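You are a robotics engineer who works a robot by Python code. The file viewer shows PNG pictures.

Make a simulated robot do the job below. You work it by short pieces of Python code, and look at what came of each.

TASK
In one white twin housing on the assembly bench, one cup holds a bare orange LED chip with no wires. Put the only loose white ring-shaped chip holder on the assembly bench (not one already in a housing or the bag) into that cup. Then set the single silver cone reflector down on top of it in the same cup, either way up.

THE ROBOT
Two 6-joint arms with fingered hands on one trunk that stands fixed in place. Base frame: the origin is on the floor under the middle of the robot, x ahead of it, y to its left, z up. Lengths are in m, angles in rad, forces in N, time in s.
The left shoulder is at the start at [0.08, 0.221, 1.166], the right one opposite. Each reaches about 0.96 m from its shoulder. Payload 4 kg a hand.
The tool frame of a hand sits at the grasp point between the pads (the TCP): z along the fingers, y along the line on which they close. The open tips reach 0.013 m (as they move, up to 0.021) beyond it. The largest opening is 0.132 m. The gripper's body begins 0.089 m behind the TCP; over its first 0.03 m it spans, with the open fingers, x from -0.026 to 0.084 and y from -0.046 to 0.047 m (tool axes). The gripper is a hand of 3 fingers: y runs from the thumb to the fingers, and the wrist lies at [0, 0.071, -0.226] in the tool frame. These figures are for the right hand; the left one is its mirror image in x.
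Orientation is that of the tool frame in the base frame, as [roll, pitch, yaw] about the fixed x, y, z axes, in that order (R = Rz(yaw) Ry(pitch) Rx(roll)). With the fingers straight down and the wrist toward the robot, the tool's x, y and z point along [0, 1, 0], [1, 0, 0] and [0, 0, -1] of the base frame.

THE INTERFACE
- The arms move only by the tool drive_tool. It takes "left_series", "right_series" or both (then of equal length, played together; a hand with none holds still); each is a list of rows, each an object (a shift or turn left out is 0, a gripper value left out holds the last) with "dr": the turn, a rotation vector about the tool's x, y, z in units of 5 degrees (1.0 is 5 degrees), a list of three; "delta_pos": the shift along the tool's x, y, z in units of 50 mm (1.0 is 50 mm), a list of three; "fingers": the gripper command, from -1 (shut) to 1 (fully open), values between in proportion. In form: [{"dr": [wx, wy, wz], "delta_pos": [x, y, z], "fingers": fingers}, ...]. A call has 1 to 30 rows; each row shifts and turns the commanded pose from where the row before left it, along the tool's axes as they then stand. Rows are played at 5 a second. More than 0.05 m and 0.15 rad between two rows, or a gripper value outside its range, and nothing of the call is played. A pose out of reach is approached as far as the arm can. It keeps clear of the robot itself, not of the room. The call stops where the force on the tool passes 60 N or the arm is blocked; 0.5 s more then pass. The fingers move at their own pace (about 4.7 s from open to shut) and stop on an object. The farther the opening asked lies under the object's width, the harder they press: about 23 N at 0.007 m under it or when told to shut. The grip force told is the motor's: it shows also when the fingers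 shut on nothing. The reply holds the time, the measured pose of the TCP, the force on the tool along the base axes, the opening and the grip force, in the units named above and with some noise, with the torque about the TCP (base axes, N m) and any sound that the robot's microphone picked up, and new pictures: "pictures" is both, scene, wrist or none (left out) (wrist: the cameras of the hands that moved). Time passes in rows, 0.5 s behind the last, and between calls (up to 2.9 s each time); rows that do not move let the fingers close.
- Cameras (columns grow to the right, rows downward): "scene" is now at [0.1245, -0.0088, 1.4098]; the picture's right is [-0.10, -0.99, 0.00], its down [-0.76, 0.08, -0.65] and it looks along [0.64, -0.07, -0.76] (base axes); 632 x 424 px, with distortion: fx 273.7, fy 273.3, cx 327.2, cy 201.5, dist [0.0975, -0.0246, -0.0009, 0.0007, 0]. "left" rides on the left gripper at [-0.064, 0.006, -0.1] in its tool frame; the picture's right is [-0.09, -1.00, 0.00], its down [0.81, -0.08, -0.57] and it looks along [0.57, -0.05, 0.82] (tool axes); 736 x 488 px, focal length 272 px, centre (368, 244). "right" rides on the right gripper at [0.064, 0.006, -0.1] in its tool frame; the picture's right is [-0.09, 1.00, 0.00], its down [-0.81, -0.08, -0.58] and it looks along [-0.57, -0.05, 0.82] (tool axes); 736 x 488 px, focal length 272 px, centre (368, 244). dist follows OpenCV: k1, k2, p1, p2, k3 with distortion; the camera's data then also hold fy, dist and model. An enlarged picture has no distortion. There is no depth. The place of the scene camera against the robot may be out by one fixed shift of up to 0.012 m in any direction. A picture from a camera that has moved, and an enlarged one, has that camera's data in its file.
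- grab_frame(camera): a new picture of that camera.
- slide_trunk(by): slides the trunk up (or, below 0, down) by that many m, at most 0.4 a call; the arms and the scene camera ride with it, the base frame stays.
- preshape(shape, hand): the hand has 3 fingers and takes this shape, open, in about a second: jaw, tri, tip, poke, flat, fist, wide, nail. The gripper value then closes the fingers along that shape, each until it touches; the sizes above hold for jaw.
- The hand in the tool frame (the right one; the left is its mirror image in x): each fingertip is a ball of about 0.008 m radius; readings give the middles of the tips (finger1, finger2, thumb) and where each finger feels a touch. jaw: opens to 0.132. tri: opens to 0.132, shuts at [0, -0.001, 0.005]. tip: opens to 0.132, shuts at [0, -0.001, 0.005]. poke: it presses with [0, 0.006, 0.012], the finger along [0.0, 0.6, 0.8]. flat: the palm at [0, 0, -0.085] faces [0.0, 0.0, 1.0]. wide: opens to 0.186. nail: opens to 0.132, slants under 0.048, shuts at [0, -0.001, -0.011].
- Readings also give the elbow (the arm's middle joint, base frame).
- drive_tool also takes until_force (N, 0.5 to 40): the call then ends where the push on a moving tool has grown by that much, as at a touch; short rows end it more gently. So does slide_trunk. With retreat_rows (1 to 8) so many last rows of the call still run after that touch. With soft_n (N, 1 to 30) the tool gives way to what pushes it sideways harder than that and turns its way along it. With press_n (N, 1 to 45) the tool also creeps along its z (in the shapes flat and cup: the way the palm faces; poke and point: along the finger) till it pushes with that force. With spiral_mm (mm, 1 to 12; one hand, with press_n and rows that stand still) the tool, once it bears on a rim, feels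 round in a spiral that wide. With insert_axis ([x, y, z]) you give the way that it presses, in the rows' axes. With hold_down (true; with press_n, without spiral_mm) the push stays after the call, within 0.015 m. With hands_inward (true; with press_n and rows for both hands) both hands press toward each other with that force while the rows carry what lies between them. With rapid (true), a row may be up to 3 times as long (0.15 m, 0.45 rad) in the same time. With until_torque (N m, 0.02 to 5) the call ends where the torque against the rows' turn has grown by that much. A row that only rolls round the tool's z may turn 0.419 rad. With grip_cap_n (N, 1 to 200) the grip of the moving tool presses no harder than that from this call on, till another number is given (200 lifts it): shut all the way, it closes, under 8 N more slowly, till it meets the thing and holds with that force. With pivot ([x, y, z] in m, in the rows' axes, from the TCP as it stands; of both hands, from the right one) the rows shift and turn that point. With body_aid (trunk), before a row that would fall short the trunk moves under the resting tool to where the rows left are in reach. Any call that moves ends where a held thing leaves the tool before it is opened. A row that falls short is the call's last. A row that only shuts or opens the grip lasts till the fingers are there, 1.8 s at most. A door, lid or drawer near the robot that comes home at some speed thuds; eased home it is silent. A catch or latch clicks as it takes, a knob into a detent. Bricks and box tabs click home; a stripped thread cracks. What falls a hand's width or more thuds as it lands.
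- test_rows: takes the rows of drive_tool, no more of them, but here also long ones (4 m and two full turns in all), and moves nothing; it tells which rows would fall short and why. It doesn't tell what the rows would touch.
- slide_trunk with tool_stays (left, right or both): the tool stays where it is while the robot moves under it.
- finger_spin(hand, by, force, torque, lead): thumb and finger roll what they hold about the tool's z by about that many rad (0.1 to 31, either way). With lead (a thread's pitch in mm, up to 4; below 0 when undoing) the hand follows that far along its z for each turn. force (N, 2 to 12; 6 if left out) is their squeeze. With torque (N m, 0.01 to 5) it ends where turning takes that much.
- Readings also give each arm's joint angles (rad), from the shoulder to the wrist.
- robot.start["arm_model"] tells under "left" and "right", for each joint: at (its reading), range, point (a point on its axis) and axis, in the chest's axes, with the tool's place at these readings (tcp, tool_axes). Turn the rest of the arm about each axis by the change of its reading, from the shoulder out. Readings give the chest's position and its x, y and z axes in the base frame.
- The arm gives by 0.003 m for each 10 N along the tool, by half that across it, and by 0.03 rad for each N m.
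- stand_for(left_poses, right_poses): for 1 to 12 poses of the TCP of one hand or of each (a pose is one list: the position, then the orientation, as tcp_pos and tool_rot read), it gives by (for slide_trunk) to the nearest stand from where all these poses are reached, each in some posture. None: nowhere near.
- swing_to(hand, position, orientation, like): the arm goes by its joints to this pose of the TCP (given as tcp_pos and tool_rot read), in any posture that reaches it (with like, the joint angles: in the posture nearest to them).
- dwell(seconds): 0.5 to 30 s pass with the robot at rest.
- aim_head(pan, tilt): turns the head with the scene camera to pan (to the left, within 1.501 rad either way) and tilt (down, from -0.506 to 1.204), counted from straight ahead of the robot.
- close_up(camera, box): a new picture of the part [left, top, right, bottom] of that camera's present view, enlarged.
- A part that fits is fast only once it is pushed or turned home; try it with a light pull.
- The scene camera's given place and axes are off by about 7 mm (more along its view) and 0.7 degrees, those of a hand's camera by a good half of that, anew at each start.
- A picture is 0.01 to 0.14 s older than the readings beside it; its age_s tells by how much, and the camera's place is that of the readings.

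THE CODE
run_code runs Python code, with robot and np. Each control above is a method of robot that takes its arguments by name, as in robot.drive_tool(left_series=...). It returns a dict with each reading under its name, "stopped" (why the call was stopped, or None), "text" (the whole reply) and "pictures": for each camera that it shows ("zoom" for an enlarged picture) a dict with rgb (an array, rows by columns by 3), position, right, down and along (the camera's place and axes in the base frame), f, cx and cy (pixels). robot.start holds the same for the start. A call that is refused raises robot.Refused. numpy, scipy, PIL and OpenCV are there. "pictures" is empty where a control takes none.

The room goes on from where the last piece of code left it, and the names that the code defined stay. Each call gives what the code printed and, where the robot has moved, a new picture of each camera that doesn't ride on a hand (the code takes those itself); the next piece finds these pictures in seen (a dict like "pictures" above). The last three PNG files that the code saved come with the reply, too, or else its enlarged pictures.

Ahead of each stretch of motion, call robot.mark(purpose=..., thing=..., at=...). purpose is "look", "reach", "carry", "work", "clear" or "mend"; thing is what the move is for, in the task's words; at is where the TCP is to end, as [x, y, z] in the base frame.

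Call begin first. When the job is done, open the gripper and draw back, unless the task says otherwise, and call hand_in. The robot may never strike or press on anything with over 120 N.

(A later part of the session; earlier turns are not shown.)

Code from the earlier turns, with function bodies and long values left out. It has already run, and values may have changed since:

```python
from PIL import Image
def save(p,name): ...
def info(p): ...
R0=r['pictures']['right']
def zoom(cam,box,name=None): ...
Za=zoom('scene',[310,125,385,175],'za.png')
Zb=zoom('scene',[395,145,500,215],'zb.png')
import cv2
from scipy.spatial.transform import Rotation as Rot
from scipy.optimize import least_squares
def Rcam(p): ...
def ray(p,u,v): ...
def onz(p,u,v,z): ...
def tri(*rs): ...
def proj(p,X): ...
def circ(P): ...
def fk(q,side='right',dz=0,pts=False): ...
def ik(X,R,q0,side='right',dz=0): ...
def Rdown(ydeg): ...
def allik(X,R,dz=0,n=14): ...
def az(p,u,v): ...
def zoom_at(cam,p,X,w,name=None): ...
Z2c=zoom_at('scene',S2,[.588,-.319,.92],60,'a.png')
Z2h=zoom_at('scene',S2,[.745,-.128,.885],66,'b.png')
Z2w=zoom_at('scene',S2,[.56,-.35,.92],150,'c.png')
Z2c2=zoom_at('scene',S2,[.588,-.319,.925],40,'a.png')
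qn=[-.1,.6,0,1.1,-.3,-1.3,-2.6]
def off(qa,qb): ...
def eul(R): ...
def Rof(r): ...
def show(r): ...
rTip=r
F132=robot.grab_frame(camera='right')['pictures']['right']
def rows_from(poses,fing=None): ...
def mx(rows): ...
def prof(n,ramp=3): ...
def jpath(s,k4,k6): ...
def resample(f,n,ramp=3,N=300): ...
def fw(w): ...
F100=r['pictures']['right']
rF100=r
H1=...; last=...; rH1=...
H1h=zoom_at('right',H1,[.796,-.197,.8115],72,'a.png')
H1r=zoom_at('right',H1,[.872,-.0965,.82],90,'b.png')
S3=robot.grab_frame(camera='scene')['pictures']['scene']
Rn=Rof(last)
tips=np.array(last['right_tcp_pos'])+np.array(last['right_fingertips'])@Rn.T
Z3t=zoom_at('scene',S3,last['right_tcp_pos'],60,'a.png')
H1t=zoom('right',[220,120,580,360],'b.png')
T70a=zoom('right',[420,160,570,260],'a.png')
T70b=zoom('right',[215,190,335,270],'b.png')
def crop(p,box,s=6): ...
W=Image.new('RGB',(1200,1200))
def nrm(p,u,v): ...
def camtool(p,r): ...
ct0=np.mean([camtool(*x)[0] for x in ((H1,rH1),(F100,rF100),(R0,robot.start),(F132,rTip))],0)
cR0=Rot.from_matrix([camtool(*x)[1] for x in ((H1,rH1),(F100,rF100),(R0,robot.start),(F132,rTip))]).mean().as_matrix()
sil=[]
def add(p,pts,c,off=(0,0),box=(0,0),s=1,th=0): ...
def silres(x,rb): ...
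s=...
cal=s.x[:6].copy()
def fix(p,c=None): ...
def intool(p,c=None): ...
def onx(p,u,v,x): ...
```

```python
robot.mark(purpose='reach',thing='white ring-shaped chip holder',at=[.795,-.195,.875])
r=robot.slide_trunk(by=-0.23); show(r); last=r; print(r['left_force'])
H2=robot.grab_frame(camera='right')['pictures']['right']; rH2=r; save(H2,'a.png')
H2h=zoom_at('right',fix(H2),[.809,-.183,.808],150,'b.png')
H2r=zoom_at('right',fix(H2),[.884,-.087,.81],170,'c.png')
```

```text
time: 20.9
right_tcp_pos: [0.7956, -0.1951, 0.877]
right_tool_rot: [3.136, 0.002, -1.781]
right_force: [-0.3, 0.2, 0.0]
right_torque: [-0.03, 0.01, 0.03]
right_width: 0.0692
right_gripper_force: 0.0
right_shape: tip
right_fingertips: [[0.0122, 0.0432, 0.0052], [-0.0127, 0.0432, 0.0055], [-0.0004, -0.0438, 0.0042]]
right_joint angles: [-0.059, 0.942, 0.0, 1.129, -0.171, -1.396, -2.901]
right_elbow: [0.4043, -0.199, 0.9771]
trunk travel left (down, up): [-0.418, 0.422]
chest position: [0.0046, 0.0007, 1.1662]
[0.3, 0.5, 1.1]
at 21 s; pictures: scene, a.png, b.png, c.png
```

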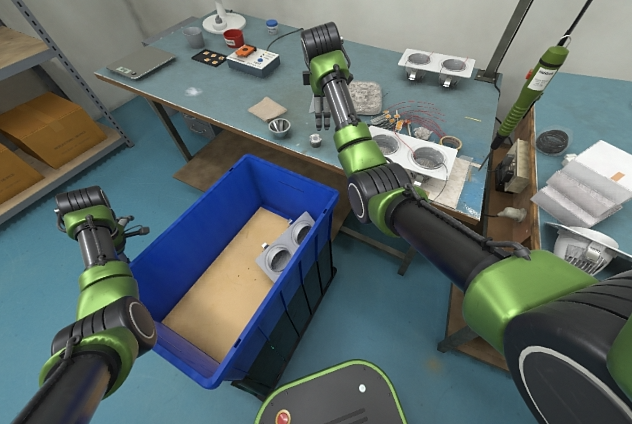

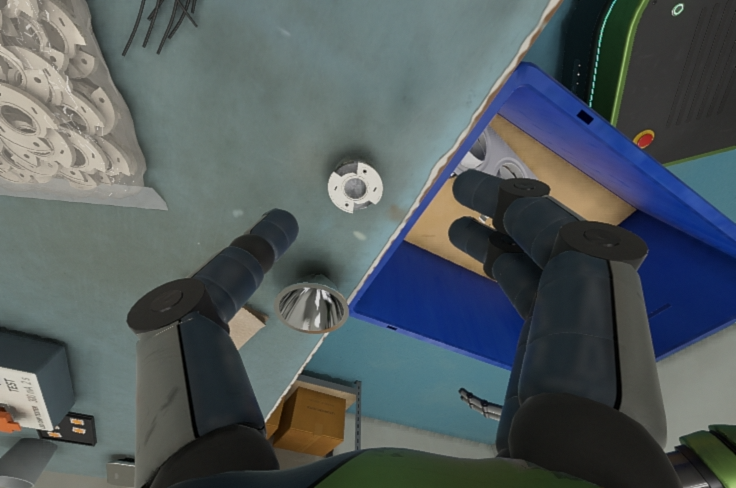

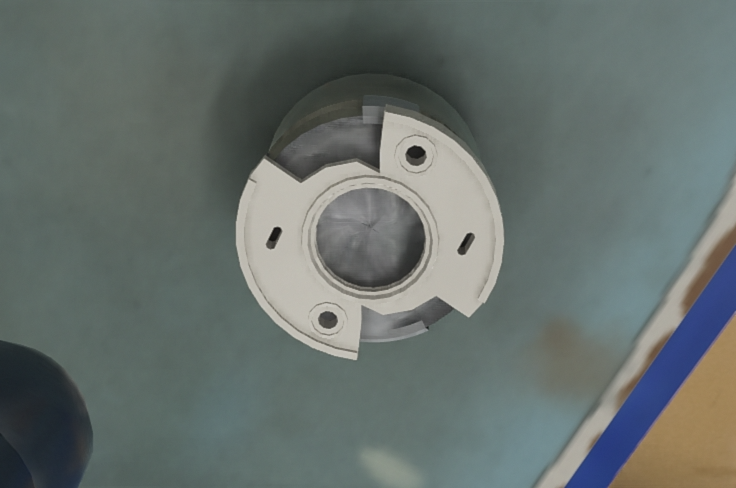

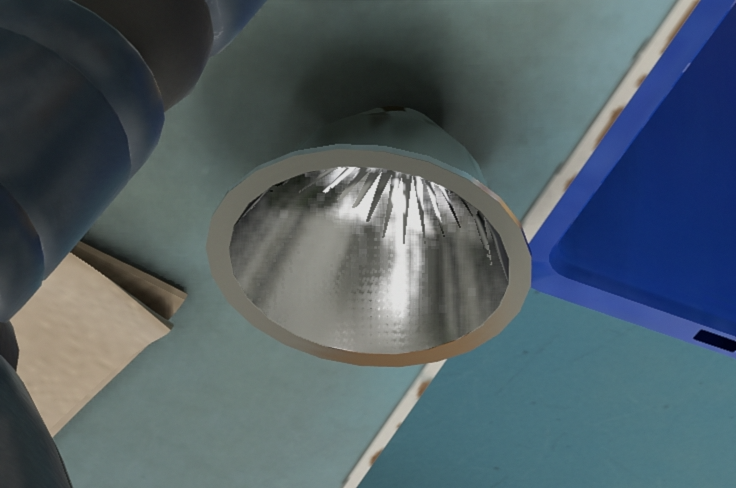

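```python
obsH={'h1':[(366,252),(416,154)],'h2':[(267,459),(328,319.5)],'s1':[(210,354.5),(273.5,238)],'s2':[(420.5,362.5),(466,243.5)],
 'n1':[(242,287),(301,183)],'n2':[(327,275),(380,172)],'n3':[(388,429),(437,295)],'n4':[(305,440),(362,304)],
 'c1':[(204,257),(265,157)],'c2':[(332,200),(385,110)],'c3':[(426,456),(470,317)]}
for k,(a,b) in obsH.items(): print(k,tri(ray(fix(H1h),*a),ray(fix(H2h),*b)))
rimH1=[(178,303),(168,360),(182,428),(220,475),(332,200),(385,218),(438,270),(461,350),(452,410)]
rimH2=[(248,181),(236,235),(247,288),(290,337),(357,359),(385,110),(440,128),(485,175),(504,235),(497,275),(485,302)]
rimR1=[(160,280),(195,182),(320,126),(440,161),(515,290),(470,402),(350,447),(215,393)]
rimR2=[(207,245),(235,186),(290,155),(350,147),(430,162),(500,207),(531,265),(510,322),(450,357),(385,366),(300,351),(230,303)]
for z in (.80,.805,.81,.815):
    print(z,circ([onz(fix(H1h),u,v,z) for u,v in rimH1])[:2],circ([onz(fix(H2h),u,v,z) for u,v in rimH2])[:2])
for z in (.815,.82,.825,.83):
    print(z,circ([onz(fix(H1r),u,v,z) for u,v in rimR1])[:2],circ([onz(fix(H2r),u,v,z) for u,v in rimR2])[:2])
def ortho(p,z,x0,x1,y0,y1,res):
    xs=np.arange(x1,x0,-res); ys=np.arange(y1,y0,-res); X,Y=np.meshgrid(xs,ys,indexing='ij')
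    uv=proj(p,np.c_[X.ravel(),Y.ravel(),np.full(X.size,z)]).reshape(*X.shape,2).astype(np.float32)-.5
    return cv2.remap(np.asarray(p['rgb']).astype(np.uint8),uv[...,0],uv[...,1],cv2.INTER_CUBIC),uv+.5
o1,u1=ortho(fix(H1),.785,.68,1.05,-.33,-.05,.0005); o2,u2=ortho(fix(H2),.785,.68,1.05,-.33,-.05,.0005)
Image.fromarray(np.hstack([o1,o2])).save('a.png')
S4=robot.grab_frame(camera='scene')['pictures']['scene']
Z4=zoom('scene',[290,117,344,153],'b.png')
Z4r=zoom('scene',[257,113,302,143],'c.png')
```

```text
h1 (array([ 0.7999, -0.1899,  0.7961]), [0.00010869753213217851, 0.00010869753213223259])
h2 (array([ 0.8214, -0.1681,  0.7946]), [5.132033389877973e-05, 5.13203338986685e-05])
s1 (array([ 0.8244, -0.1837,  0.7953]), [9.611686053407579e-05, 9.611686053395118e-05])
s2 (array([ 0.797, -0.174,  0.795]), [0.0001708928637813474, 0.00017089286378122893])
n1 (array([ 0.8174, -0.1907,  0.7957]), [4.083737693906746e-05, 4.083737693899803e-05])
n2 (array([ 0.8059, -0.1886,  0.7952]), [4.94771447002524e-05, 4.9477144700238304e-05])
n3 (array([ 0.8039, -0.1668,  0.7941]), [6.559630701611098e-05, 6.559630701636615e-05])
n4 (array([ 0.8155, -0.1689,  0.7943]), [1.0150045541091032e-05, 1.0150045541135117e-05])
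c1 (array([ 0.8212, -0.1956,  0.7948]), [7.702184767890974e-05, 7.702184767905163e-05])
c2 (array([ 0.8022, -0.1974,  0.7962]), [1.4294470008380506e-05, 1.4294470008653207e-05])
c3 (array([ 0.7999, -0.1618,  0.7947]), [0.00019385083420582835, 0.00019385083420562157])
0.8 (array([ 0.8105, -0.1795]), np.float64(0.02026816265174895)) (array([ 0.8101, -0.1807]), np.float64(0.019663649122497615))
0.805 (array([ 0.8101, -0.1805]), np.float64(0.020020394492552367)) (array([ 0.8092, -0.1828]), np.float64(0.019121986237449966))
0.81 (array([ 0.8097, -0.1815]), np.float64(0.019772626333335343)) (array([ 0.8084, -0.1849]), np.float64(0.018580323352417435))
0.815 (array([ 0.8093, -0.1824]), np.float64(0.019524858174125526)) (array([ 0.8075, -0.187 ]), np.float64(0.01803866046737715))
0.815 (array([ 0.8867, -0.0816]), np.float64(0.0349825896665487)) (array([ 0.8839, -0.0861]), np.float64(0.0340456610968429))
0.82 (array([ 0.8854, -0.0839]), np.float64(0.03453866470847783)) (array([ 0.8808, -0.0913]), np.float64(0.033023341781841166))
0.825 (array([ 0.884 , -0.0861]), np.float64(0.034094739750395134)) (array([ 0.8776, -0.0964]), np.float64(0.032001022466828385))
0.83 (array([ 0.8826, -0.0884]), np.float64(0.03365081479231997)) (array([ 0.8745, -0.1015]), np.float64(0.030978703151810862))
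at 21 s; pictures: a.png, b.png, c.png
```

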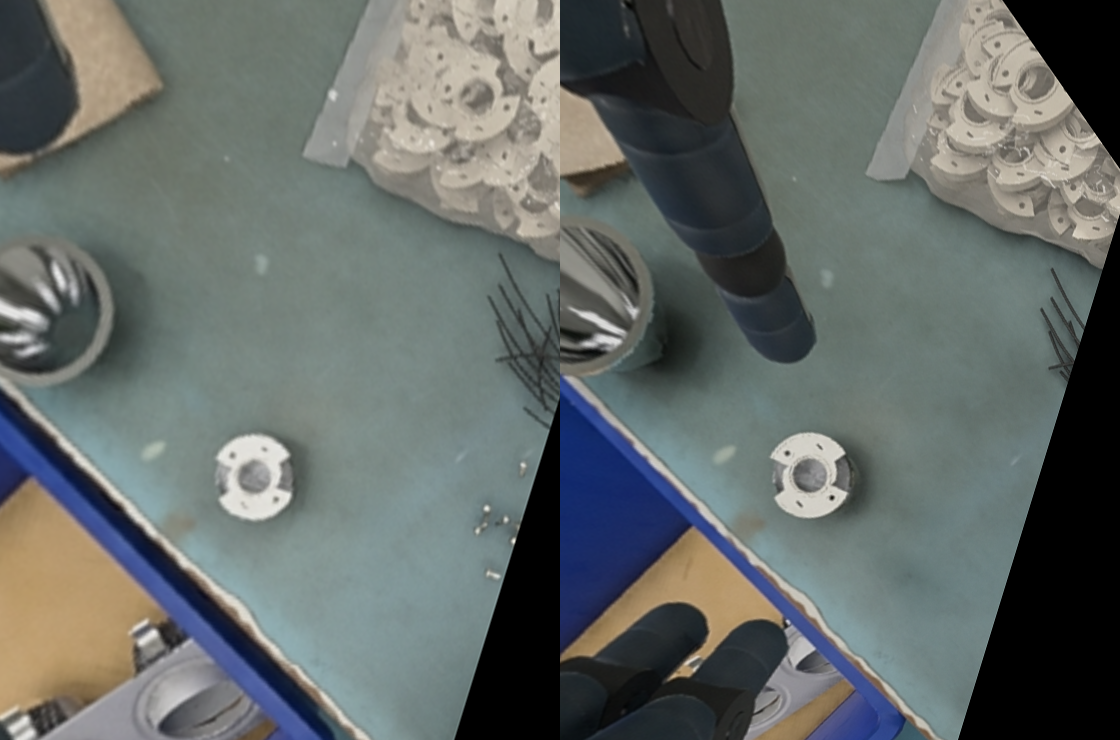

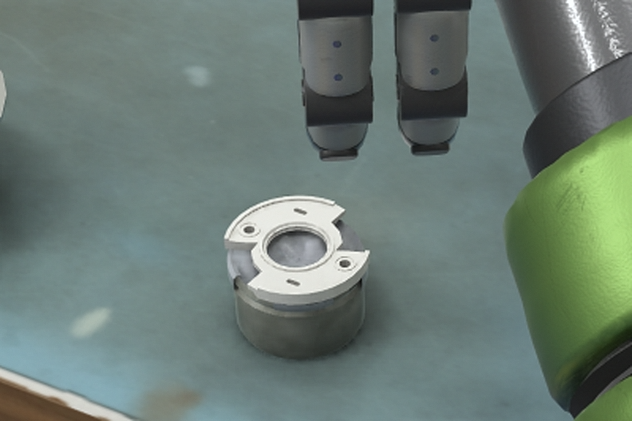

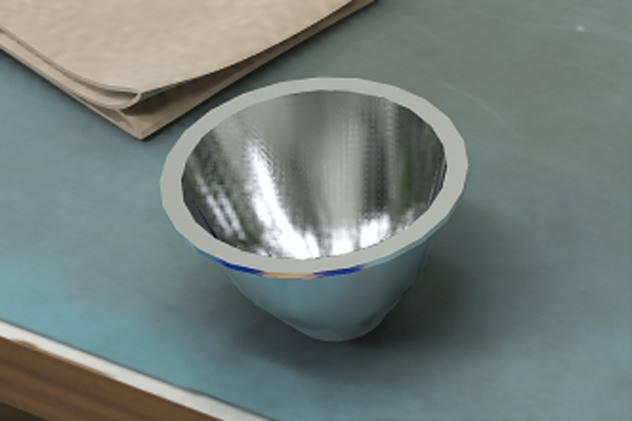

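```python
from scipy.spatial.transform import Slerp
def cur(r=None):
    r=last if r is None else r
    return np.array(r['right_tcp_pos']),Rof(r)
def line(X0,R0_,X1,R1_,n,ramp=2):
    rv=Rot.from_matrix(R0_.T@R1_).as_rotvec()
    return [(X0+(np.array(X1)-X0)*s,R0_@Rot.from_rotvec(rv*s).as_matrix()) for s in prof(n,ramp)]
hc=np.array([.8108,-.179,.795]); Rg=Rdown(168)
Xg=hc-Rg[:,1]*.0014; Xg[2]=.7985
robot.mark(purpose='reach',thing='white ring-shaped chip holder',at=Xg.tolist())
ps=line(*cur(),Xg+[0,0,.016],Rg,7)
r=robot.drive_tool(right_series=rows_from(ps,[fw(.048)]*7),pictures='both'); last=r; show(r)
H3=r['pictures']['right']; S5=r['pictures']['scene']; rH3=r
H3h=zoom_at('right',fix(H3),hc,200,'a.png')
Z5=zoom('scene',[293,124,338,154],'b.png')
```

```text
time: 22.8
right_tcp_pos: [0.8125, -0.1796, 0.8133]
right_tool_rot: [3.141, -0.001, -1.779]
right_force: [0.3, 0.4, 0.0]
right_torque: [0.0, -0.01, -0.01]
right_width: 0.0476
right_gripper_force: 0.1
right_shape: tip
right_fingertips: [[0.0122, 0.0317, 0.0055], [-0.0124, 0.0321, 0.0049], [-0.0006, -0.0329, 0.0043]]
right_joint angles: [-0.084, 0.932, 0.0, 0.953, -0.199, -1.211, -2.843]
right_elbow: [0.403, -0.1959, 0.9704]
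right joints allow a turn about the tool's z of: [0.873, 0.0]
trunk travel left (down, up): [-0.418, 0.422]
chest position: [0.0043, 0.0007, 1.1664]
at 23 s; pictures: scene, a.png, b.png
```

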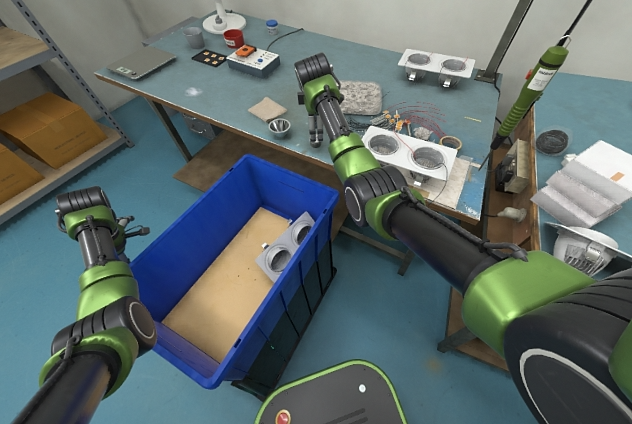

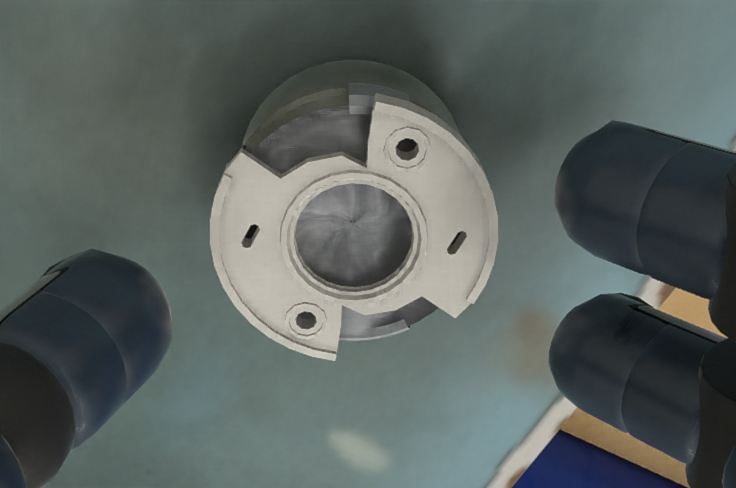

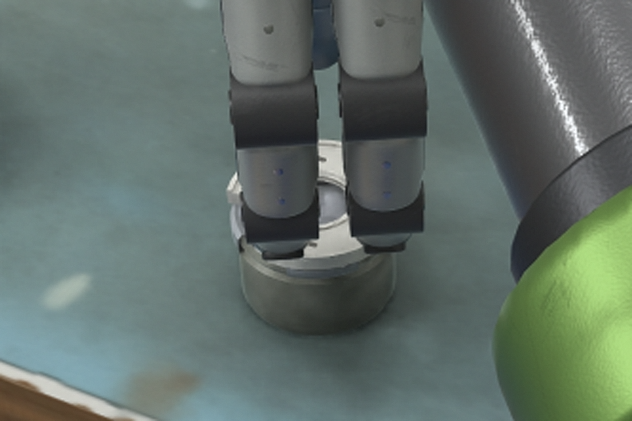

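```python
add(H3h,[(593,130),(565,158),(555,195),(565,230),(595,253)],[.0122,.0319,.0053])
add(H3h,[(603,293),(572,307),(553,335),(550,362),(562,388)],[-.0124,.0319,.0053])
add(H3h,[(92,249),(130,258),(158,283),(172,320),(164,355)],[0,-.0329,.0043],th=1)
o3={'h1':(407,149),'h2':(306,319.5),'s1':(250.5,236),'s2':(457,242.5),'n1':(281,179),'n2':(366,168),'n3':(423,296),'n4':(342,305),'c1':(242,150),'c2':(375,101),'c3':(457,318)}
PT={k:[('H1',H1h,obsH[k][0]),('H2',H2h,obsH[k][1]),('H3',H3h,o3[k])] for k in obsH}
for k,a,b,c_ in (('h1',(475,305),(500,220.5),(345,263.5)),('h2',(411,272),(435.5,194),(249,230)),('s1',(449,265),(469,180),(300,211)),('s2',(437,314),(465,235),(292.5,281.5))):
    PT[k]+=[('S0',Za,a),('S2',Z2h,b),('S4',Z4,c_)]
PT['spot']=[('H2',H2h,(390,468)),('H3',H3h,(358,451)),('S0',Za,(289,322)),('S2',Z2h,(328,251)),('S4',Z4,(90,322))]
views=['H1','H2','H3','S0','S2','S4']
def adj(v,p,x):
    i=views.index(v); n=x[15+6*i:21+6*i]
    if v[0]=='H': q=fix(p,x[:6])
    else:
        q=dict(p); Rc=Rcam(p); q['position']=np.array(p['position'])+Rc@x[6:9]+x[12:15]; q['right'],q['down'],q['along']=(Rc@Rot.from_rotvec(x[9:12]).as_matrix()).T
    q['position']=q['position']+n[:3]; q['right'],q['down'],q['along']=(Rot.from_rotvec(n[3:]).as_matrix()@Rcam(q)).T
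    return q
keys=list(PT); nb=15+6*len(views)
def bres(x):
    o=[silres(x,[.008,.0088])/.0005,x[:3]/.004,x[3:6]/.005,x[6:9]/.006,x[9:12]/.008,x[12:15]/.007]
    n=x[15:nb].reshape(-1,6); o+=[n[:,:3].ravel()/.0006,n[:,3:].ravel()/.0015]
    P=x[nb:nb+3*len(keys)].reshape(-1,3); cache={}
    def A(v,p):
        if id(p) not in cache: cache[id(p)]=adj(v,p,x)
        return cache[id(p)]
    for k,X in zip(keys,P):
        for v,p,uv in PT[k]: o.append((proj(A(v,p),X)[0]-uv)/(3 if k=='spot' else .8))
    o.append((P[:8,2]-P[:8,2].mean())/.0003)
    rc=x[-4:]
    for v,p,pts in (('H1',H1r,rimR1),('H2',H2r,rimR2),('S4',Z4r,[(160,187),(190,130),(260,88),(330,77),(410,94),(468,160),(445,220),(380,258),(295,272),(205,250)])):
        o.append(np.array([np.linalg.norm(onz(A(v,p),u,w,rc[2])-rc[:3])-rc[3] for u,w in pts])/.0003)
    return np.concatenate(o)
x0=np.r_[cal,np.zeros(nb-6),np.concatenate([tri(*[ray(fix(p),*uv) for v,p,uv in PT[k] if v[0]=='H'])[0] for k in keys]),.8875,-.08,.81,.035]
B=least_squares(bres,x0,x_scale=.001); sd=np.sqrt(np.diag(np.linalg.inv(B.jac.T@B.jac)))
print(B.cost*2/len(B.fun),B.x[:15],sd[:6]); print(B.x[15:nb].reshape(-1,6))
P=B.x[nb:-4].reshape(-1,3); print(dict(zip(keys,P))); print(sd[nb:nb+3],'refl',B.x[-4:],sd[-4:])
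hc=P[:4].mean(0); print('holder',hc)
cal=B.x[:6].copy()
a3=adj('H3',H3h,B.x); ht=ct0+cal[:3]+Rot.from_rotvec(cal[3:]).as_matrix()@cR0@(Rcam(a3).T@(hc-a3['position'])); print('holder in tool',ht)
print('rim',circ([onz(a3,u,v,hc[2]+.0005) for u,v in [(224,174),(210,230),(220,287),(265,337),(335,361),(375,101),(435,121),(480,170),(498,235),(490,275),(474,305)]]))
for z in (.003,.004,.005): print('lid',z,circ([onz(a3,u,v,hc[2]-z) for u,v in [(252,147),(285,120),(325,108),(345,341),(385,336),(410,326),(436,310)]])[:2])
```

```text
0.4066033185215728 [-0.0009 -0.0027 -0.004   0.0004 -0.006  -0.0008 -0.007   0.002   0.004  -0.0012 -0.0078  0.0015  0.0032  0.0074 -0.0065] [0.0003 0.0004 0.0003 0.0023 0.0023 0.002 ]
[[ 0.0001  0.0006  0.0002  0.0018 -0.0005 -0.0002]
 [ 0.0006 -0.0002 -0.0006 -0.0018 -0.0002 -0.0002]
 [-0.0007 -0.0004  0.0004 -0.0002  0.0003  0.0005]
 [-0.0001  0.     -0.0001  0.0002  0.0005  0.0002]
 [ 0.      0.0001  0.      0.0003 -0.0003  0.0003]
 [ 0.     -0.     -0.     -0.0004 -0.0002 -0.0003]]
{'h1': array([ 0.8017, -0.1882,  0.7883]), 'h2': array([ 0.8236, -0.1664,  0.7883]), 's1': array([ 0.8268, -0.1821,  0.7883]), 's2': array([ 0.7986, -0.1722,  0.7883]), 'n1': array([ 0.8196, -0.1891,  0.7883]), 'n2': array([ 0.8078, -0.1871,  0.7882]), 'n3': array([ 0.8056, -0.1651,  0.7882]), 'n4': array([ 0.8175, -0.1672,  0.7882]), 'c1': array([ 0.8235, -0.1942,  0.7871]), 'c2': array([ 0.8041, -0.1959,  0.7884]), 'c3': array([ 0.8016, -0.1599,  0.7884]), 'spot': array([ 0.8292, -0.1191,  0.7617])}
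[0.0005 0.0006 0.001 ] refl [ 0.8918 -0.076   0.8033  0.0362] [0.0007 0.0008 0.001  0.0001]
holder [ 0.8127 -0.1772  0.7883]
holder in tool [-0.0024 -0.001   0.0258]
rim (array([ 0.8128, -0.177 ]), np.float64(0.020797321483004796), array([-0.0001, -0.0003,  0.0002,  0.0001, -0.0001,  0.0001,  0.0002, -0.0002, -0.0001, -0.    ,  0.0001]))
lid 0.003 (array([ 0.8134, -0.1771]), np.float64(0.018929185089033376))
lid 0.004 (array([ 0.8136, -0.1766]), np.float64(0.01907205462771))
lid 0.005 (array([ 0.8137, -0.1761]), np.float64(0.019214924166350317))
at 23 s; pictures: none, as the robot has not moved
```

```python
ks=keys[:8]
for z in (.786,.788,.790,.792):
    out=[]
    for i in range(3):
        Q=np.array([onz(fix(PT[k][i][1]),*PT[k][i][2],z) for k in ks]); out.append((round(np.sqrt(((Q-Q.mean(0))**2).sum(1).mean())*1000,3),Q[:4].mean(0)[:2].round(4).tolist()))
    print(z,out)
for z in (.761,.7617): print('tin base',circ([onz(a3,u,v,z) for u,v in [(262,105),(300,71),(350,59),(405,73),(445,108)]])[:2])
print('thick',[ (z,onz(a3,376,93.5,hc[2]-z)-onz(a3,375,101,hc[2])) for z in (.002,.003,.004)])
a4=adj('S4',Z4,B.x); print([(z,onz(a4,300,304,hc[2]-z)-onz(a4,300,294,hc[2])) for z in (.002,.003,.004)])
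a2=adj('S2',Z2c,B.x); ab=adj('S0',Zb,B.x)
print('corner',tri(ray(ab,51,195),ray(a2,108,212)),'tab',tri(ray(ab,279,146),ray(a2,410,86)),'board',tri(ray(ab,74,335),ray(a2,174,379)))
for z in (.835,.84,.845,.85):
    print(z,circ([onz(a2,u,v,z) for u,v in [(225,140),(247,85),(330,50),(420,72),(481,150),(455,215),(365,247),(280,224),(240,185)]])[:2],circ([onz(ab,u,v,z) for u,v in [(142,165),(160,130),(205,117),(318,160),(330,195),(305,236),(260,246),(200,232),(160,202)]])[:2])
Z5c=zoom('scene',[357,127,411,163],'a.png')
Z5w=zoom('scene',[340,105,475,195],'b.png')
```

```text
0.786 [(np.float64(14.015), [0.8125, -0.1782]), (np.float64(14.161), [0.8125, -0.1754]), (np.float64(14.095), [0.8137, -0.1759])]
0.788 [(np.float64(13.949), [0.8123, -0.1786]), (np.float64(14.016), [0.8122, -0.1762]), (np.float64(13.881), [0.8134, -0.1769])]
0.79 [(np.float64(13.883), [0.8122, -0.179]), (np.float64(13.871), [0.8118, -0.1771]), (np.float64(13.666), [0.8132, -0.1778])]
0.792 [(np.float64(13.816), [0.812, -0.1793]), (np.float64(13.727), [0.8115, -0.1779]), (np.float64(13.451), [0.8129, -0.1788])]
tin base (array([ 0.813 , -0.1765]), np.float64(0.01804244217729733))
tin base (array([ 0.8129, -0.1768]), np.float64(0.01796188690002196))
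thick [(0.002, array([-0.0003, -0.0002, -0.002 ])), (0.003, array([-0.0002,  0.0001, -0.003 ])), (0.004, array([-0.0001,  0.0004, -0.004 ]))]
[(0.002, array([-0.0018,  0.0006, -0.002 ])), (0.003, array([-0.0007,  0.0003, -0.003 ])), (0.004, array([ 0.0004,  0.    , -0.004 ]))]
corner (array([ 0.6662, -0.2567,  0.8399]), [0.00010736236448319542, 0.00010736236448305167]) tab (array([ 0.6879, -0.3769,  0.8391]), [0.000358397293961579, 0.00035839729396151663]) board (array([ 0.6427, -0.2781,  0.762 ]), [0.00018661060806382206, 0.0001866106080636772])
0.835 (array([ 0.6716, -0.3491]), np.float64(0.04393912448173732)) (array([ 0.6726, -0.351 ]), np.float64(0.04428439580892148))
0.84 (array([ 0.6681, -0.347 ]), np.float64(0.043660307581636366)) (array([ 0.6678, -0.3478]), np.float64(0.04389169144799798))
0.845 (array([ 0.6646, -0.3448]), np.float64(0.043381490681549055)) (array([ 0.663 , -0.3446]), np.float64(0.04349898708706054))
0.85 (array([ 0.6611, -0.3427]), np.float64(0.04310267378144828)) (array([ 0.6582, -0.3415]), np.float64(0.04310628272613276))
at 23 s; pictures: a.png, b.png
```

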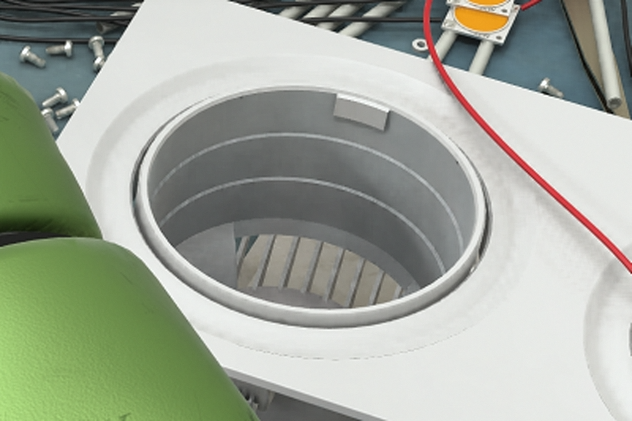

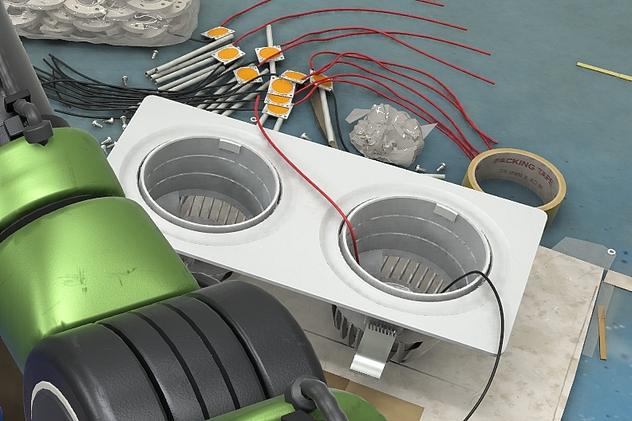

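```python
def toolrows(d,n,w=None,ramp=2,dr=(0,0,0)):
    s=np.diff(prof(n,ramp)); out=[]
    for k in s:
        row={'delta_pos':(np.array(d)*k/.05).tolist(),'dr':(np.array(dr)*k/np.radians(5)).tolist()}
        if w is not None: row['fingers']=fw(w)
        out.append(row)
    return out
r=robot.drive_tool(right_series=toolrows([-.0024,-.0024,.0225],5),pictures='both',until_force=4); last=r; show(r)
H4=r['pictures']['right']; rH4=r
H4h=zoom('right',[256,150,496,309],'a.png')
Z6=zoom('scene',[293,124,338,154],'b.png')
HM=P[:8]-hc
```

```text
time: 24.3
right_tcp_pos: [0.8141, -0.177, 0.7917]
right_tool_rot: [3.141, -0.001, -1.779]
right_force: [-0.1, -0.4, 0.3]
right_torque: [0.01, -0.02, -0.01]
right_width: 0.0476
right_gripper_force: 0.0
right_shape: tip
right_fingertips: [[0.0122, 0.0317, 0.0055], [-0.0124, 0.0321, 0.0049], [-0.0006, -0.0329, 0.0043]]
right_joint angles: [-0.087, 0.93, 0.0, 0.89, -0.208, -1.148, -2.826]
right_elbow: [0.3991, -0.1951, 0.9701]
right joints allow a turn about the tool's z of: [0.698, 0.0]
trunk travel left (down, up): [-0.418, 0.422]
chest position: [0.0044, 0.0007, 1.1664]
at 24 s; pictures: scene, a.png, b.png
```

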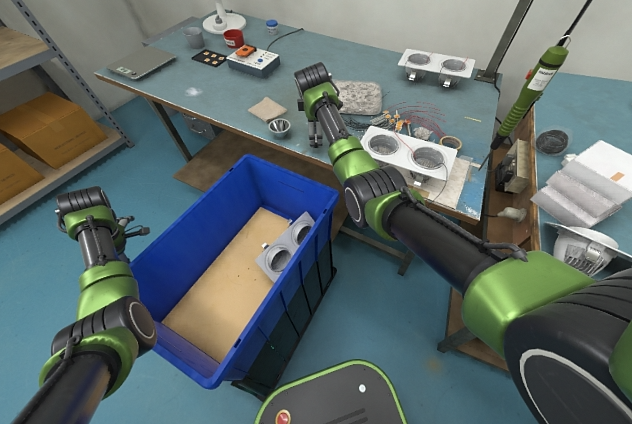

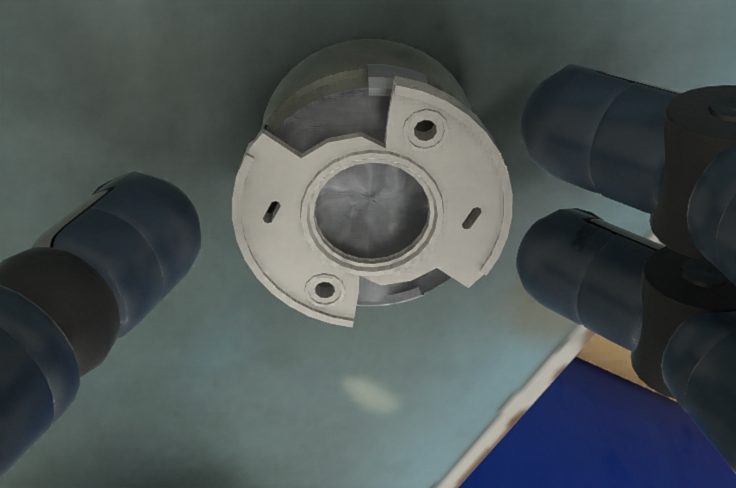

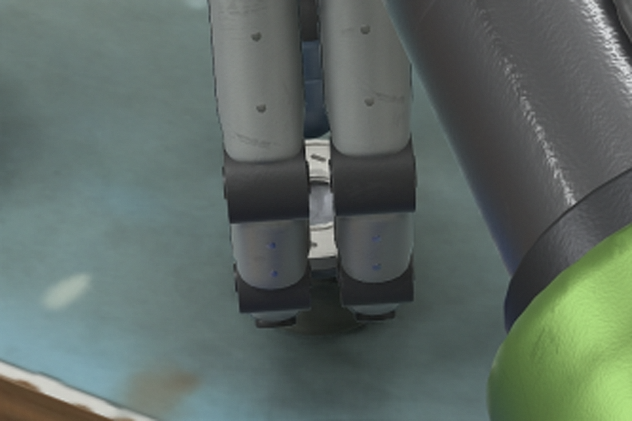

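```python
def hpose(p,uv,t0=(0,0,.003),R0_=None,free=True):
    R0_=Rg.T if R0_ is None else R0_
    ii=[i for i,a in enumerate(uv) if a is not None]; U=np.array([uv[i] for i in ii],float)
    f=lambda x:np.r_[(proj(p,HM[ii]@(Rot.from_rotvec(x[3:]).as_matrix()@R0_).T+x[:3])-U).ravel(),x[3:5]*(0 if free else 1e4)]
    s=least_squares(f,np.r_[t0,0,0,0],x_scale=.001); return s.x,np.abs(s.fun).max()
uv=[(425,129.5),(325,289.5),(271.5,212),(471.5,218),(302,158),(386,149),(438,267),(358,275)]
hp=hpose(intool(H4h),uv,free=False); print(hp,hpose(intool(H4h),uv))
if abs(hp[0][2]-.0033)<.0012 and abs(hp[0][0])<.0015:
    r=robot.drive_tool(right_series=[{'fingers':fw(.030)}]*4,grip_cap_n=6,pictures='wrist'); last=r; show(r)
    H5h=zoom('right',[256,150,496,309],'a.png')
```

```text
(array([ 0.0001,  0.0018,  0.0038,  0.    ,  0.    , -0.0003]), np.float64(1.6688118993299668)) (array([ 0.0001,  0.0018,  0.0037,  0.0013,  0.0034, -0.    ]), np.float64(1.6379355457600013))
time: 26.5
right_tcp_pos: [0.8149, -0.1772, 0.792]
right_tool_rot: [-3.14, -0.001, -1.779]
right_force: [0.4, -0.5, 0.4]
right_mean force: [-0.09, -0.13, -0.09]
right_torque: [0.03, -0.01, 0.0]
right_width: 0.036
right_gripper_force: 5.7
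right_shape: tip
right_fingertips: [[0.0117, 0.0264, 0.0057], [-0.0116, 0.0255, 0.0052], [-0.0001, -0.0263, 0.0027]]
right_touch: [[0.0093, 0.0199, 0.0056], [-0.0089, 0.0203, 0.0048], [-0.0004, -0.0192, 0.0038]]
right_joint angles: [-0.087, 0.932, 0.0, 0.888, -0.208, -1.148, -2.824]
right_elbow: [0.4025, -0.1936, 0.9715]
right joints allow a turn about the tool's z of: [0.698, 0.0]
trunk travel left (down, up): [-0.418, 0.422]
chest position: [0.0043, 0.0006, 1.1664]
at 26 s; pictures: scene, a.png
```

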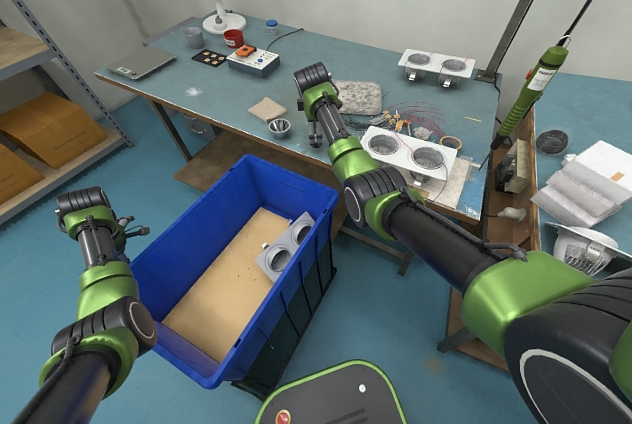

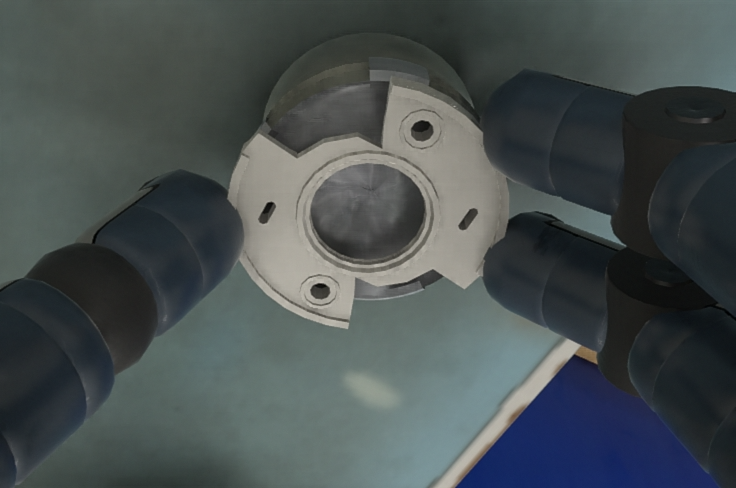

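```python
a5w=adj('S4',Z5w,B.x); a2w=adj('S2',Z2w,B.x); a5c=adj('S4',Z5c,B.x); a22=adj('S2',Z2c2,B.x)
print('wire end',tri(ray(a5w,259,94),ray(a2w,323,89)))
w2=np.array([(323,89),(321,105),(326,123),(340,145),(360,168),(378,192),(388,213),(393,238)],float)
w2d=np.array([np.interp(np.linspace(0,7,200),np.arange(8),w2[:,i]) for i in (0,1)]).T
for uv in [(257,112),(265,135),(290,165),(320,192),(345,220),(356,248)]:
    b=min((tri(ray(a5w,*uv),ray(a2w,*q)) for q in w2d),key=lambda t:t[1][0]); print(uv,b[0])
for z in (.84,.842,.844):
    print(z,'outer',circ([onz(a5c,u,v,z) for u,v in [(140,185),(170,122),(230,92),(300,85),(400,108),(465,155),(486,215),(455,277),(380,312),(320,315),(230,293),(165,243)]])[:2],
     'inner',circ([onz(a5c,u,v,z) for u,v in [(148,187),(176,127),(233,98),(300,91),(400,115),(458,160),(477,215),(448,273),(378,305),(320,308),(233,286),(172,240)]])[:2])
print('tab',[onz(a5c,u,v,.839) for u,v in [(334,116),(384,131)]],[onz(a5c,u,v,.842) for u,v in [(336,98),(387,112)]])
for z in (.778,.782,.786):
    print(z,'floor',circ([onz(a22,u,v,z) for u,v in [(246,216),(270,192),(310,178),(360,181),(400,196),(435,223),(449,252)]])[:2])
for z in (.796,.80,.804):
    print(z,'cone top',circ([onz(a22,u,v,z) for u,v in [(211,162),(240,127),(290,110),(345,106),(410,121),(470,156),(505,200)]])[:2])
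for yd in (145,150,156):
  for z in (.89,.85):
    q,e=ik(np.array([.667,-.3463,z]),Rdown(yd),qn); print(yd,z,q,e,fk(q,pts=True)[2][3])
print('dip',onx(intool(H5h),694,108,.0217))
```

```text
wire end (array([ 0.7343, -0.4121,  0.8428]), [0.00010667045282913384, 0.0001066704528293299])
(257, 112) [ 0.728  -0.4095  0.8334]
(265, 135) [ 0.6972 -0.3991  0.8411]
(290, 165) [ 0.6645 -0.4005  0.8428]
(320, 192) [ 0.6325 -0.4041  0.8469]
(345, 220) [ 0.6035 -0.4054  0.8494]
(356, 248) [ 0.5922 -0.4108  0.8351]
0.84 outer (array([ 0.6692, -0.3483]), np.float64(0.04310795066761745)) inner (array([ 0.6692, -0.3482]), np.float64(0.04078401048052883))
0.842 outer (array([ 0.6672, -0.3471]), np.float64(0.04295199163011821)) inner (array([ 0.6672, -0.347 ]), np.float64(0.04063645916062176))
0.844 outer (array([ 0.6652, -0.3459]), np.float64(0.04279603259263105)) inner (array([ 0.6652, -0.3458]), np.float64(0.04048890784070309))
tab [array([ 0.6966, -0.3666,  0.839 ]), array([ 0.6874, -0.3764,  0.839 ])] [array([ 0.6997, -0.368 ,  0.842 ]), array([ 0.6908, -0.3783,  0.842 ])]
0.778 floor (array([ 0.672 , -0.3502]), np.float64(0.02703432189317782))
0.782 floor (array([ 0.6694, -0.3486]), np.float64(0.026906342201786372))
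0.786 floor (array([ 0.6668, -0.347 ]), np.float64(0.026778362510358526))
0.796 cone top (array([ 0.6684, -0.3485]), np.float64(0.039419326184215814))
0.8 cone top (array([ 0.6658, -0.3469]), np.float64(0.039228654387421034))
0.804 cone top (array([ 0.6632, -0.3453]), np.float64(0.039037982590653726))
145 0.89 [ 0.1577  0.6869  0.      1.6663 -0.288  -1.7012 -2.8231] 3.99286893079668e-09 [ 0.343  -0.2633  0.9015]
145 0.85 [ 0.1577  0.6239  0.      1.644  -0.2858 -1.6195 -2.7988] 7.470794063023106e-10 [ 0.326  -0.2606  0.8852]
150 0.89 [ 0.1683  0.6818  0.      1.6764 -0.2273 -1.6885 -2.8918] 4.938622573657394e-09 [ 0.3412 -0.2659  0.9001]
150 0.85 [ 0.1683  0.6185  0.      1.6541 -0.2259 -1.6051 -2.8725] 7.670076763448453e-10 [ 0.324  -0.263   0.8838]
156 0.89 [ 0.1815  0.6773  0.      1.6853 -0.1528 -1.6772 -2.9747] 4.27951850223604e-08 [ 0.3394 -0.2692  0.8989]
156 0.85 [ 0.1815  0.6137  0.      1.6631 -0.1519 -1.5923 -2.9617] 5.119311145550963e-10 [ 0.3221 -0.266   0.8826]
dip [ 0.0217  0.0394 -0.015 ]
at 26 s; pictures: none, as the robot has not moved
```

```python
cup=np.array([.6672,-.347,.842])
robot.mark(purpose='carry',thing='white ring-shaped chip holder',at=[.668,-.3475,.848])
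r=robot.drive_tool(right_series=toolrows([0,0,-.03],4,ramp=1),pictures='wrist'); last=r; show(r)
H6h=zoom('right',[256,130,496,289],'a.png')
```

```text
time: 27.7
right_tcp_pos: [0.8155, -0.1765, 0.8215]
right_tool_rot: [-3.14, -0.001, -1.779]
right_force: [0.3, 0.6, 0.7]
right_torque: [0.02, 0.0, -0.02]
right_width: 0.036
right_gripper_force: 6.1
right_shape: tip
right_fingertips: [[0.0117, 0.0264, 0.0057], [-0.0116, 0.0255, 0.0052], [-0.0001, -0.0263, 0.0027]]
right_touch: [[0.0087, 0.0197, 0.0049], [-0.009, 0.0203, 0.0055], [-0.0006, -0.0191, 0.0035]]
right_joint angles: [-0.087, 0.955, 0.0, 0.934, -0.202, -1.213, -2.84]
right_elbow: [0.4049, -0.1955, 0.98]
right joints allow a turn about the tool's z of: [0.873, 0.0]
trunk travel left (down, up): [-0.418, 0.422]
chest position: [0.0044, 0.0007, 1.1664]
at 28 s; pictures: scene, a.png
```

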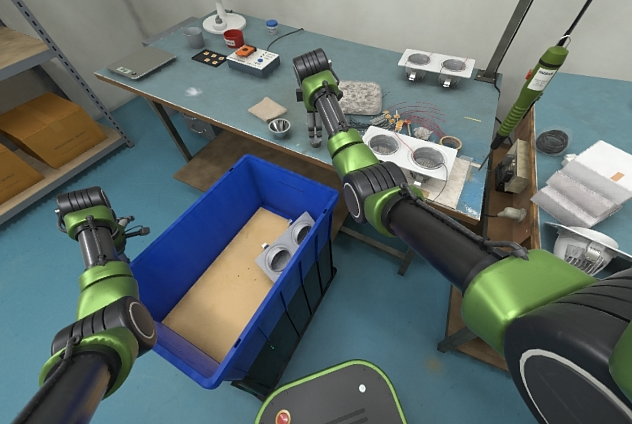

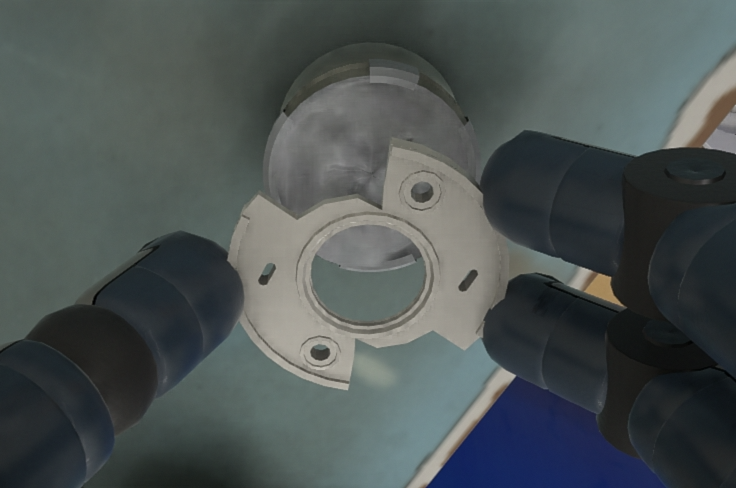

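```python
def bez(Ps,Ra_,Rb_):
    from math import comb
    Ps=np.array(Ps); n=len(Ps)-1; rv=Rot.from_matrix(Ra_.T@Rb_).as_rotvec()
    return lambda s:(sum(comb(n,i)*s**i*(1-s)**(n-i)*Ps[i] for i in range(n+1)),Ra_@Rot.from_rotvec(rv*s).as_matrix())
X,R=cur()
for ydc in (155,152,148,144):
    Rc_=Rdown(ydc); Xc=cup-Rc_[:,1]*.001; Xc[2]=.882
    ps,ss,L=resample(bez([X,X+[-.01,-.01,.08],Xc+[.03,.035,.03],Xc],R,Rc_),12,ramp=3)
    rows=rows_from(ps); t=robot.test_rows(right_series=rows); print(ydc,t['text'][:200])
    if t['text'].startswith('every'): break
print(np.array([p[0] for p in ps]).round(3))
assert t['text'].startswith('every')
r=robot.drive_tool(right_series=rows,pictures='wrist'); last=r; show(r)
H7=r['pictures']['right']; rH7=r; save(H7,'a.png')
H7c=zoom('right',[236,110,506,289],'b.png')
```

```text
155 every row is in reach
right fingertips at the last pose, as now bent (base frame): [[0.64, -0.348, 0.877], [0.65, -0.327, 0.877], [0.692, -0.359, 0.878]]
[[ 0.816 -0.176  0.822]
 [ 0.814 -0.178  0.828]
 [ 0.81  -0.182  0.842]
 [ 0.802 -0.192  0.858]
 [ 0.786 -0.21   0.875]
 [ 0.769 -0.23   0.886]
 [ 0.751 -0.251  0.893]
 [ 0.732 -0.273  0.896]
 [ 0.713 -0.295  0.897]
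 [ 0.695 -0.316  0.895]
 [ 0.681 -0.332  0.891]
 [ 0.672 -0.343  0.885]
 [ 0.668 -0.347  0.882]]
time: 31.0
right_tcp_pos: [0.6688, -0.3477, 0.8817]
right_tool_rot: [-3.139, -0.002, -2.009]
right_force: [-0.3, 0.0, 0.2]
right_torque: [0.0, 0.02, 0.01]
right_width: 0.036
right_gripper_force: 6.1
right_shape: tip
right_fingertips: [[0.0117, 0.0264, 0.0057], [-0.0116, 0.0255, 0.0052], [-0.0001, -0.0263, 0.0027]]
right_touch: [[0.0088, 0.0199, 0.0046], [-0.0084, 0.0201, 0.0054], [0.0, -0.0191, 0.0042]]
right_joint angles: [0.183, 0.667, 0.0, 1.689, -0.164, -1.669, -2.964]
right_elbow: [0.3373, -0.2689, 0.8925]
right joints allow a turn about the tool's z of: [1.047, 0.0]
trunk travel left (down, up): [-0.418, 0.422]
chest position: [0.0043, 0.0009, 1.1644]
at 31 s; pictures: scene, a.png, b.png
```

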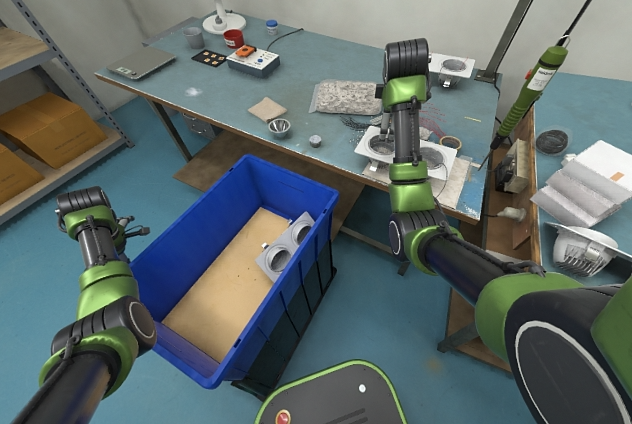

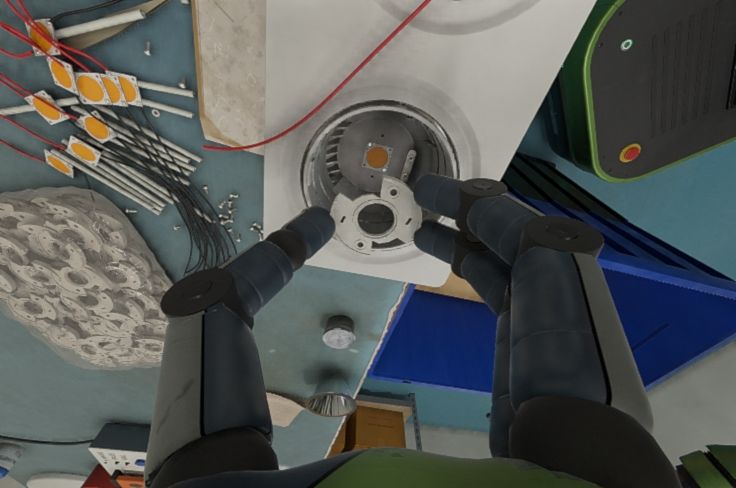

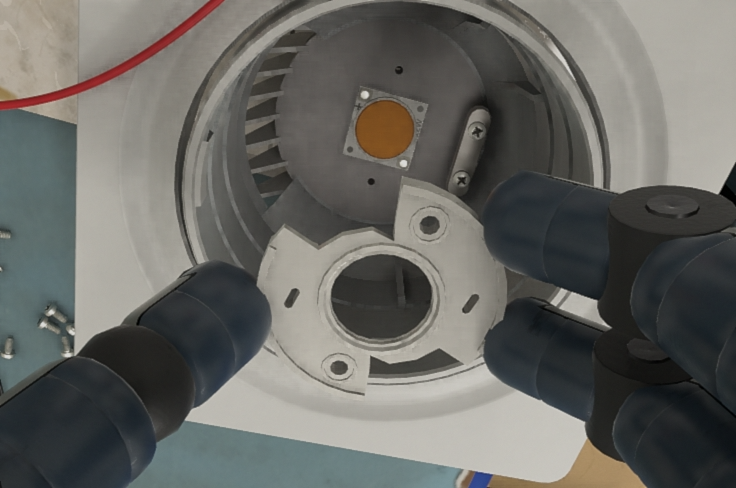

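```python
H7d=zoom('right',[280,88,480,221],'a.png')
H7e=zoom('right',[322,118,438,195],'b.png')
Z7=zoom('scene',[357,120,417,160],'c.png')
print(hpose(intool(H7c),[(429,226),(338,367),(291.5,297.5),(470,304),(319,250),(393,241),None,None]))
```

```text
(array([ 0.0002,  0.0011,  0.0033,  0.0001, -0.0004,  0.0079]), np.float64(0.6936794261245041))
at 31 s; pictures: a.png, b.png, c.png
```

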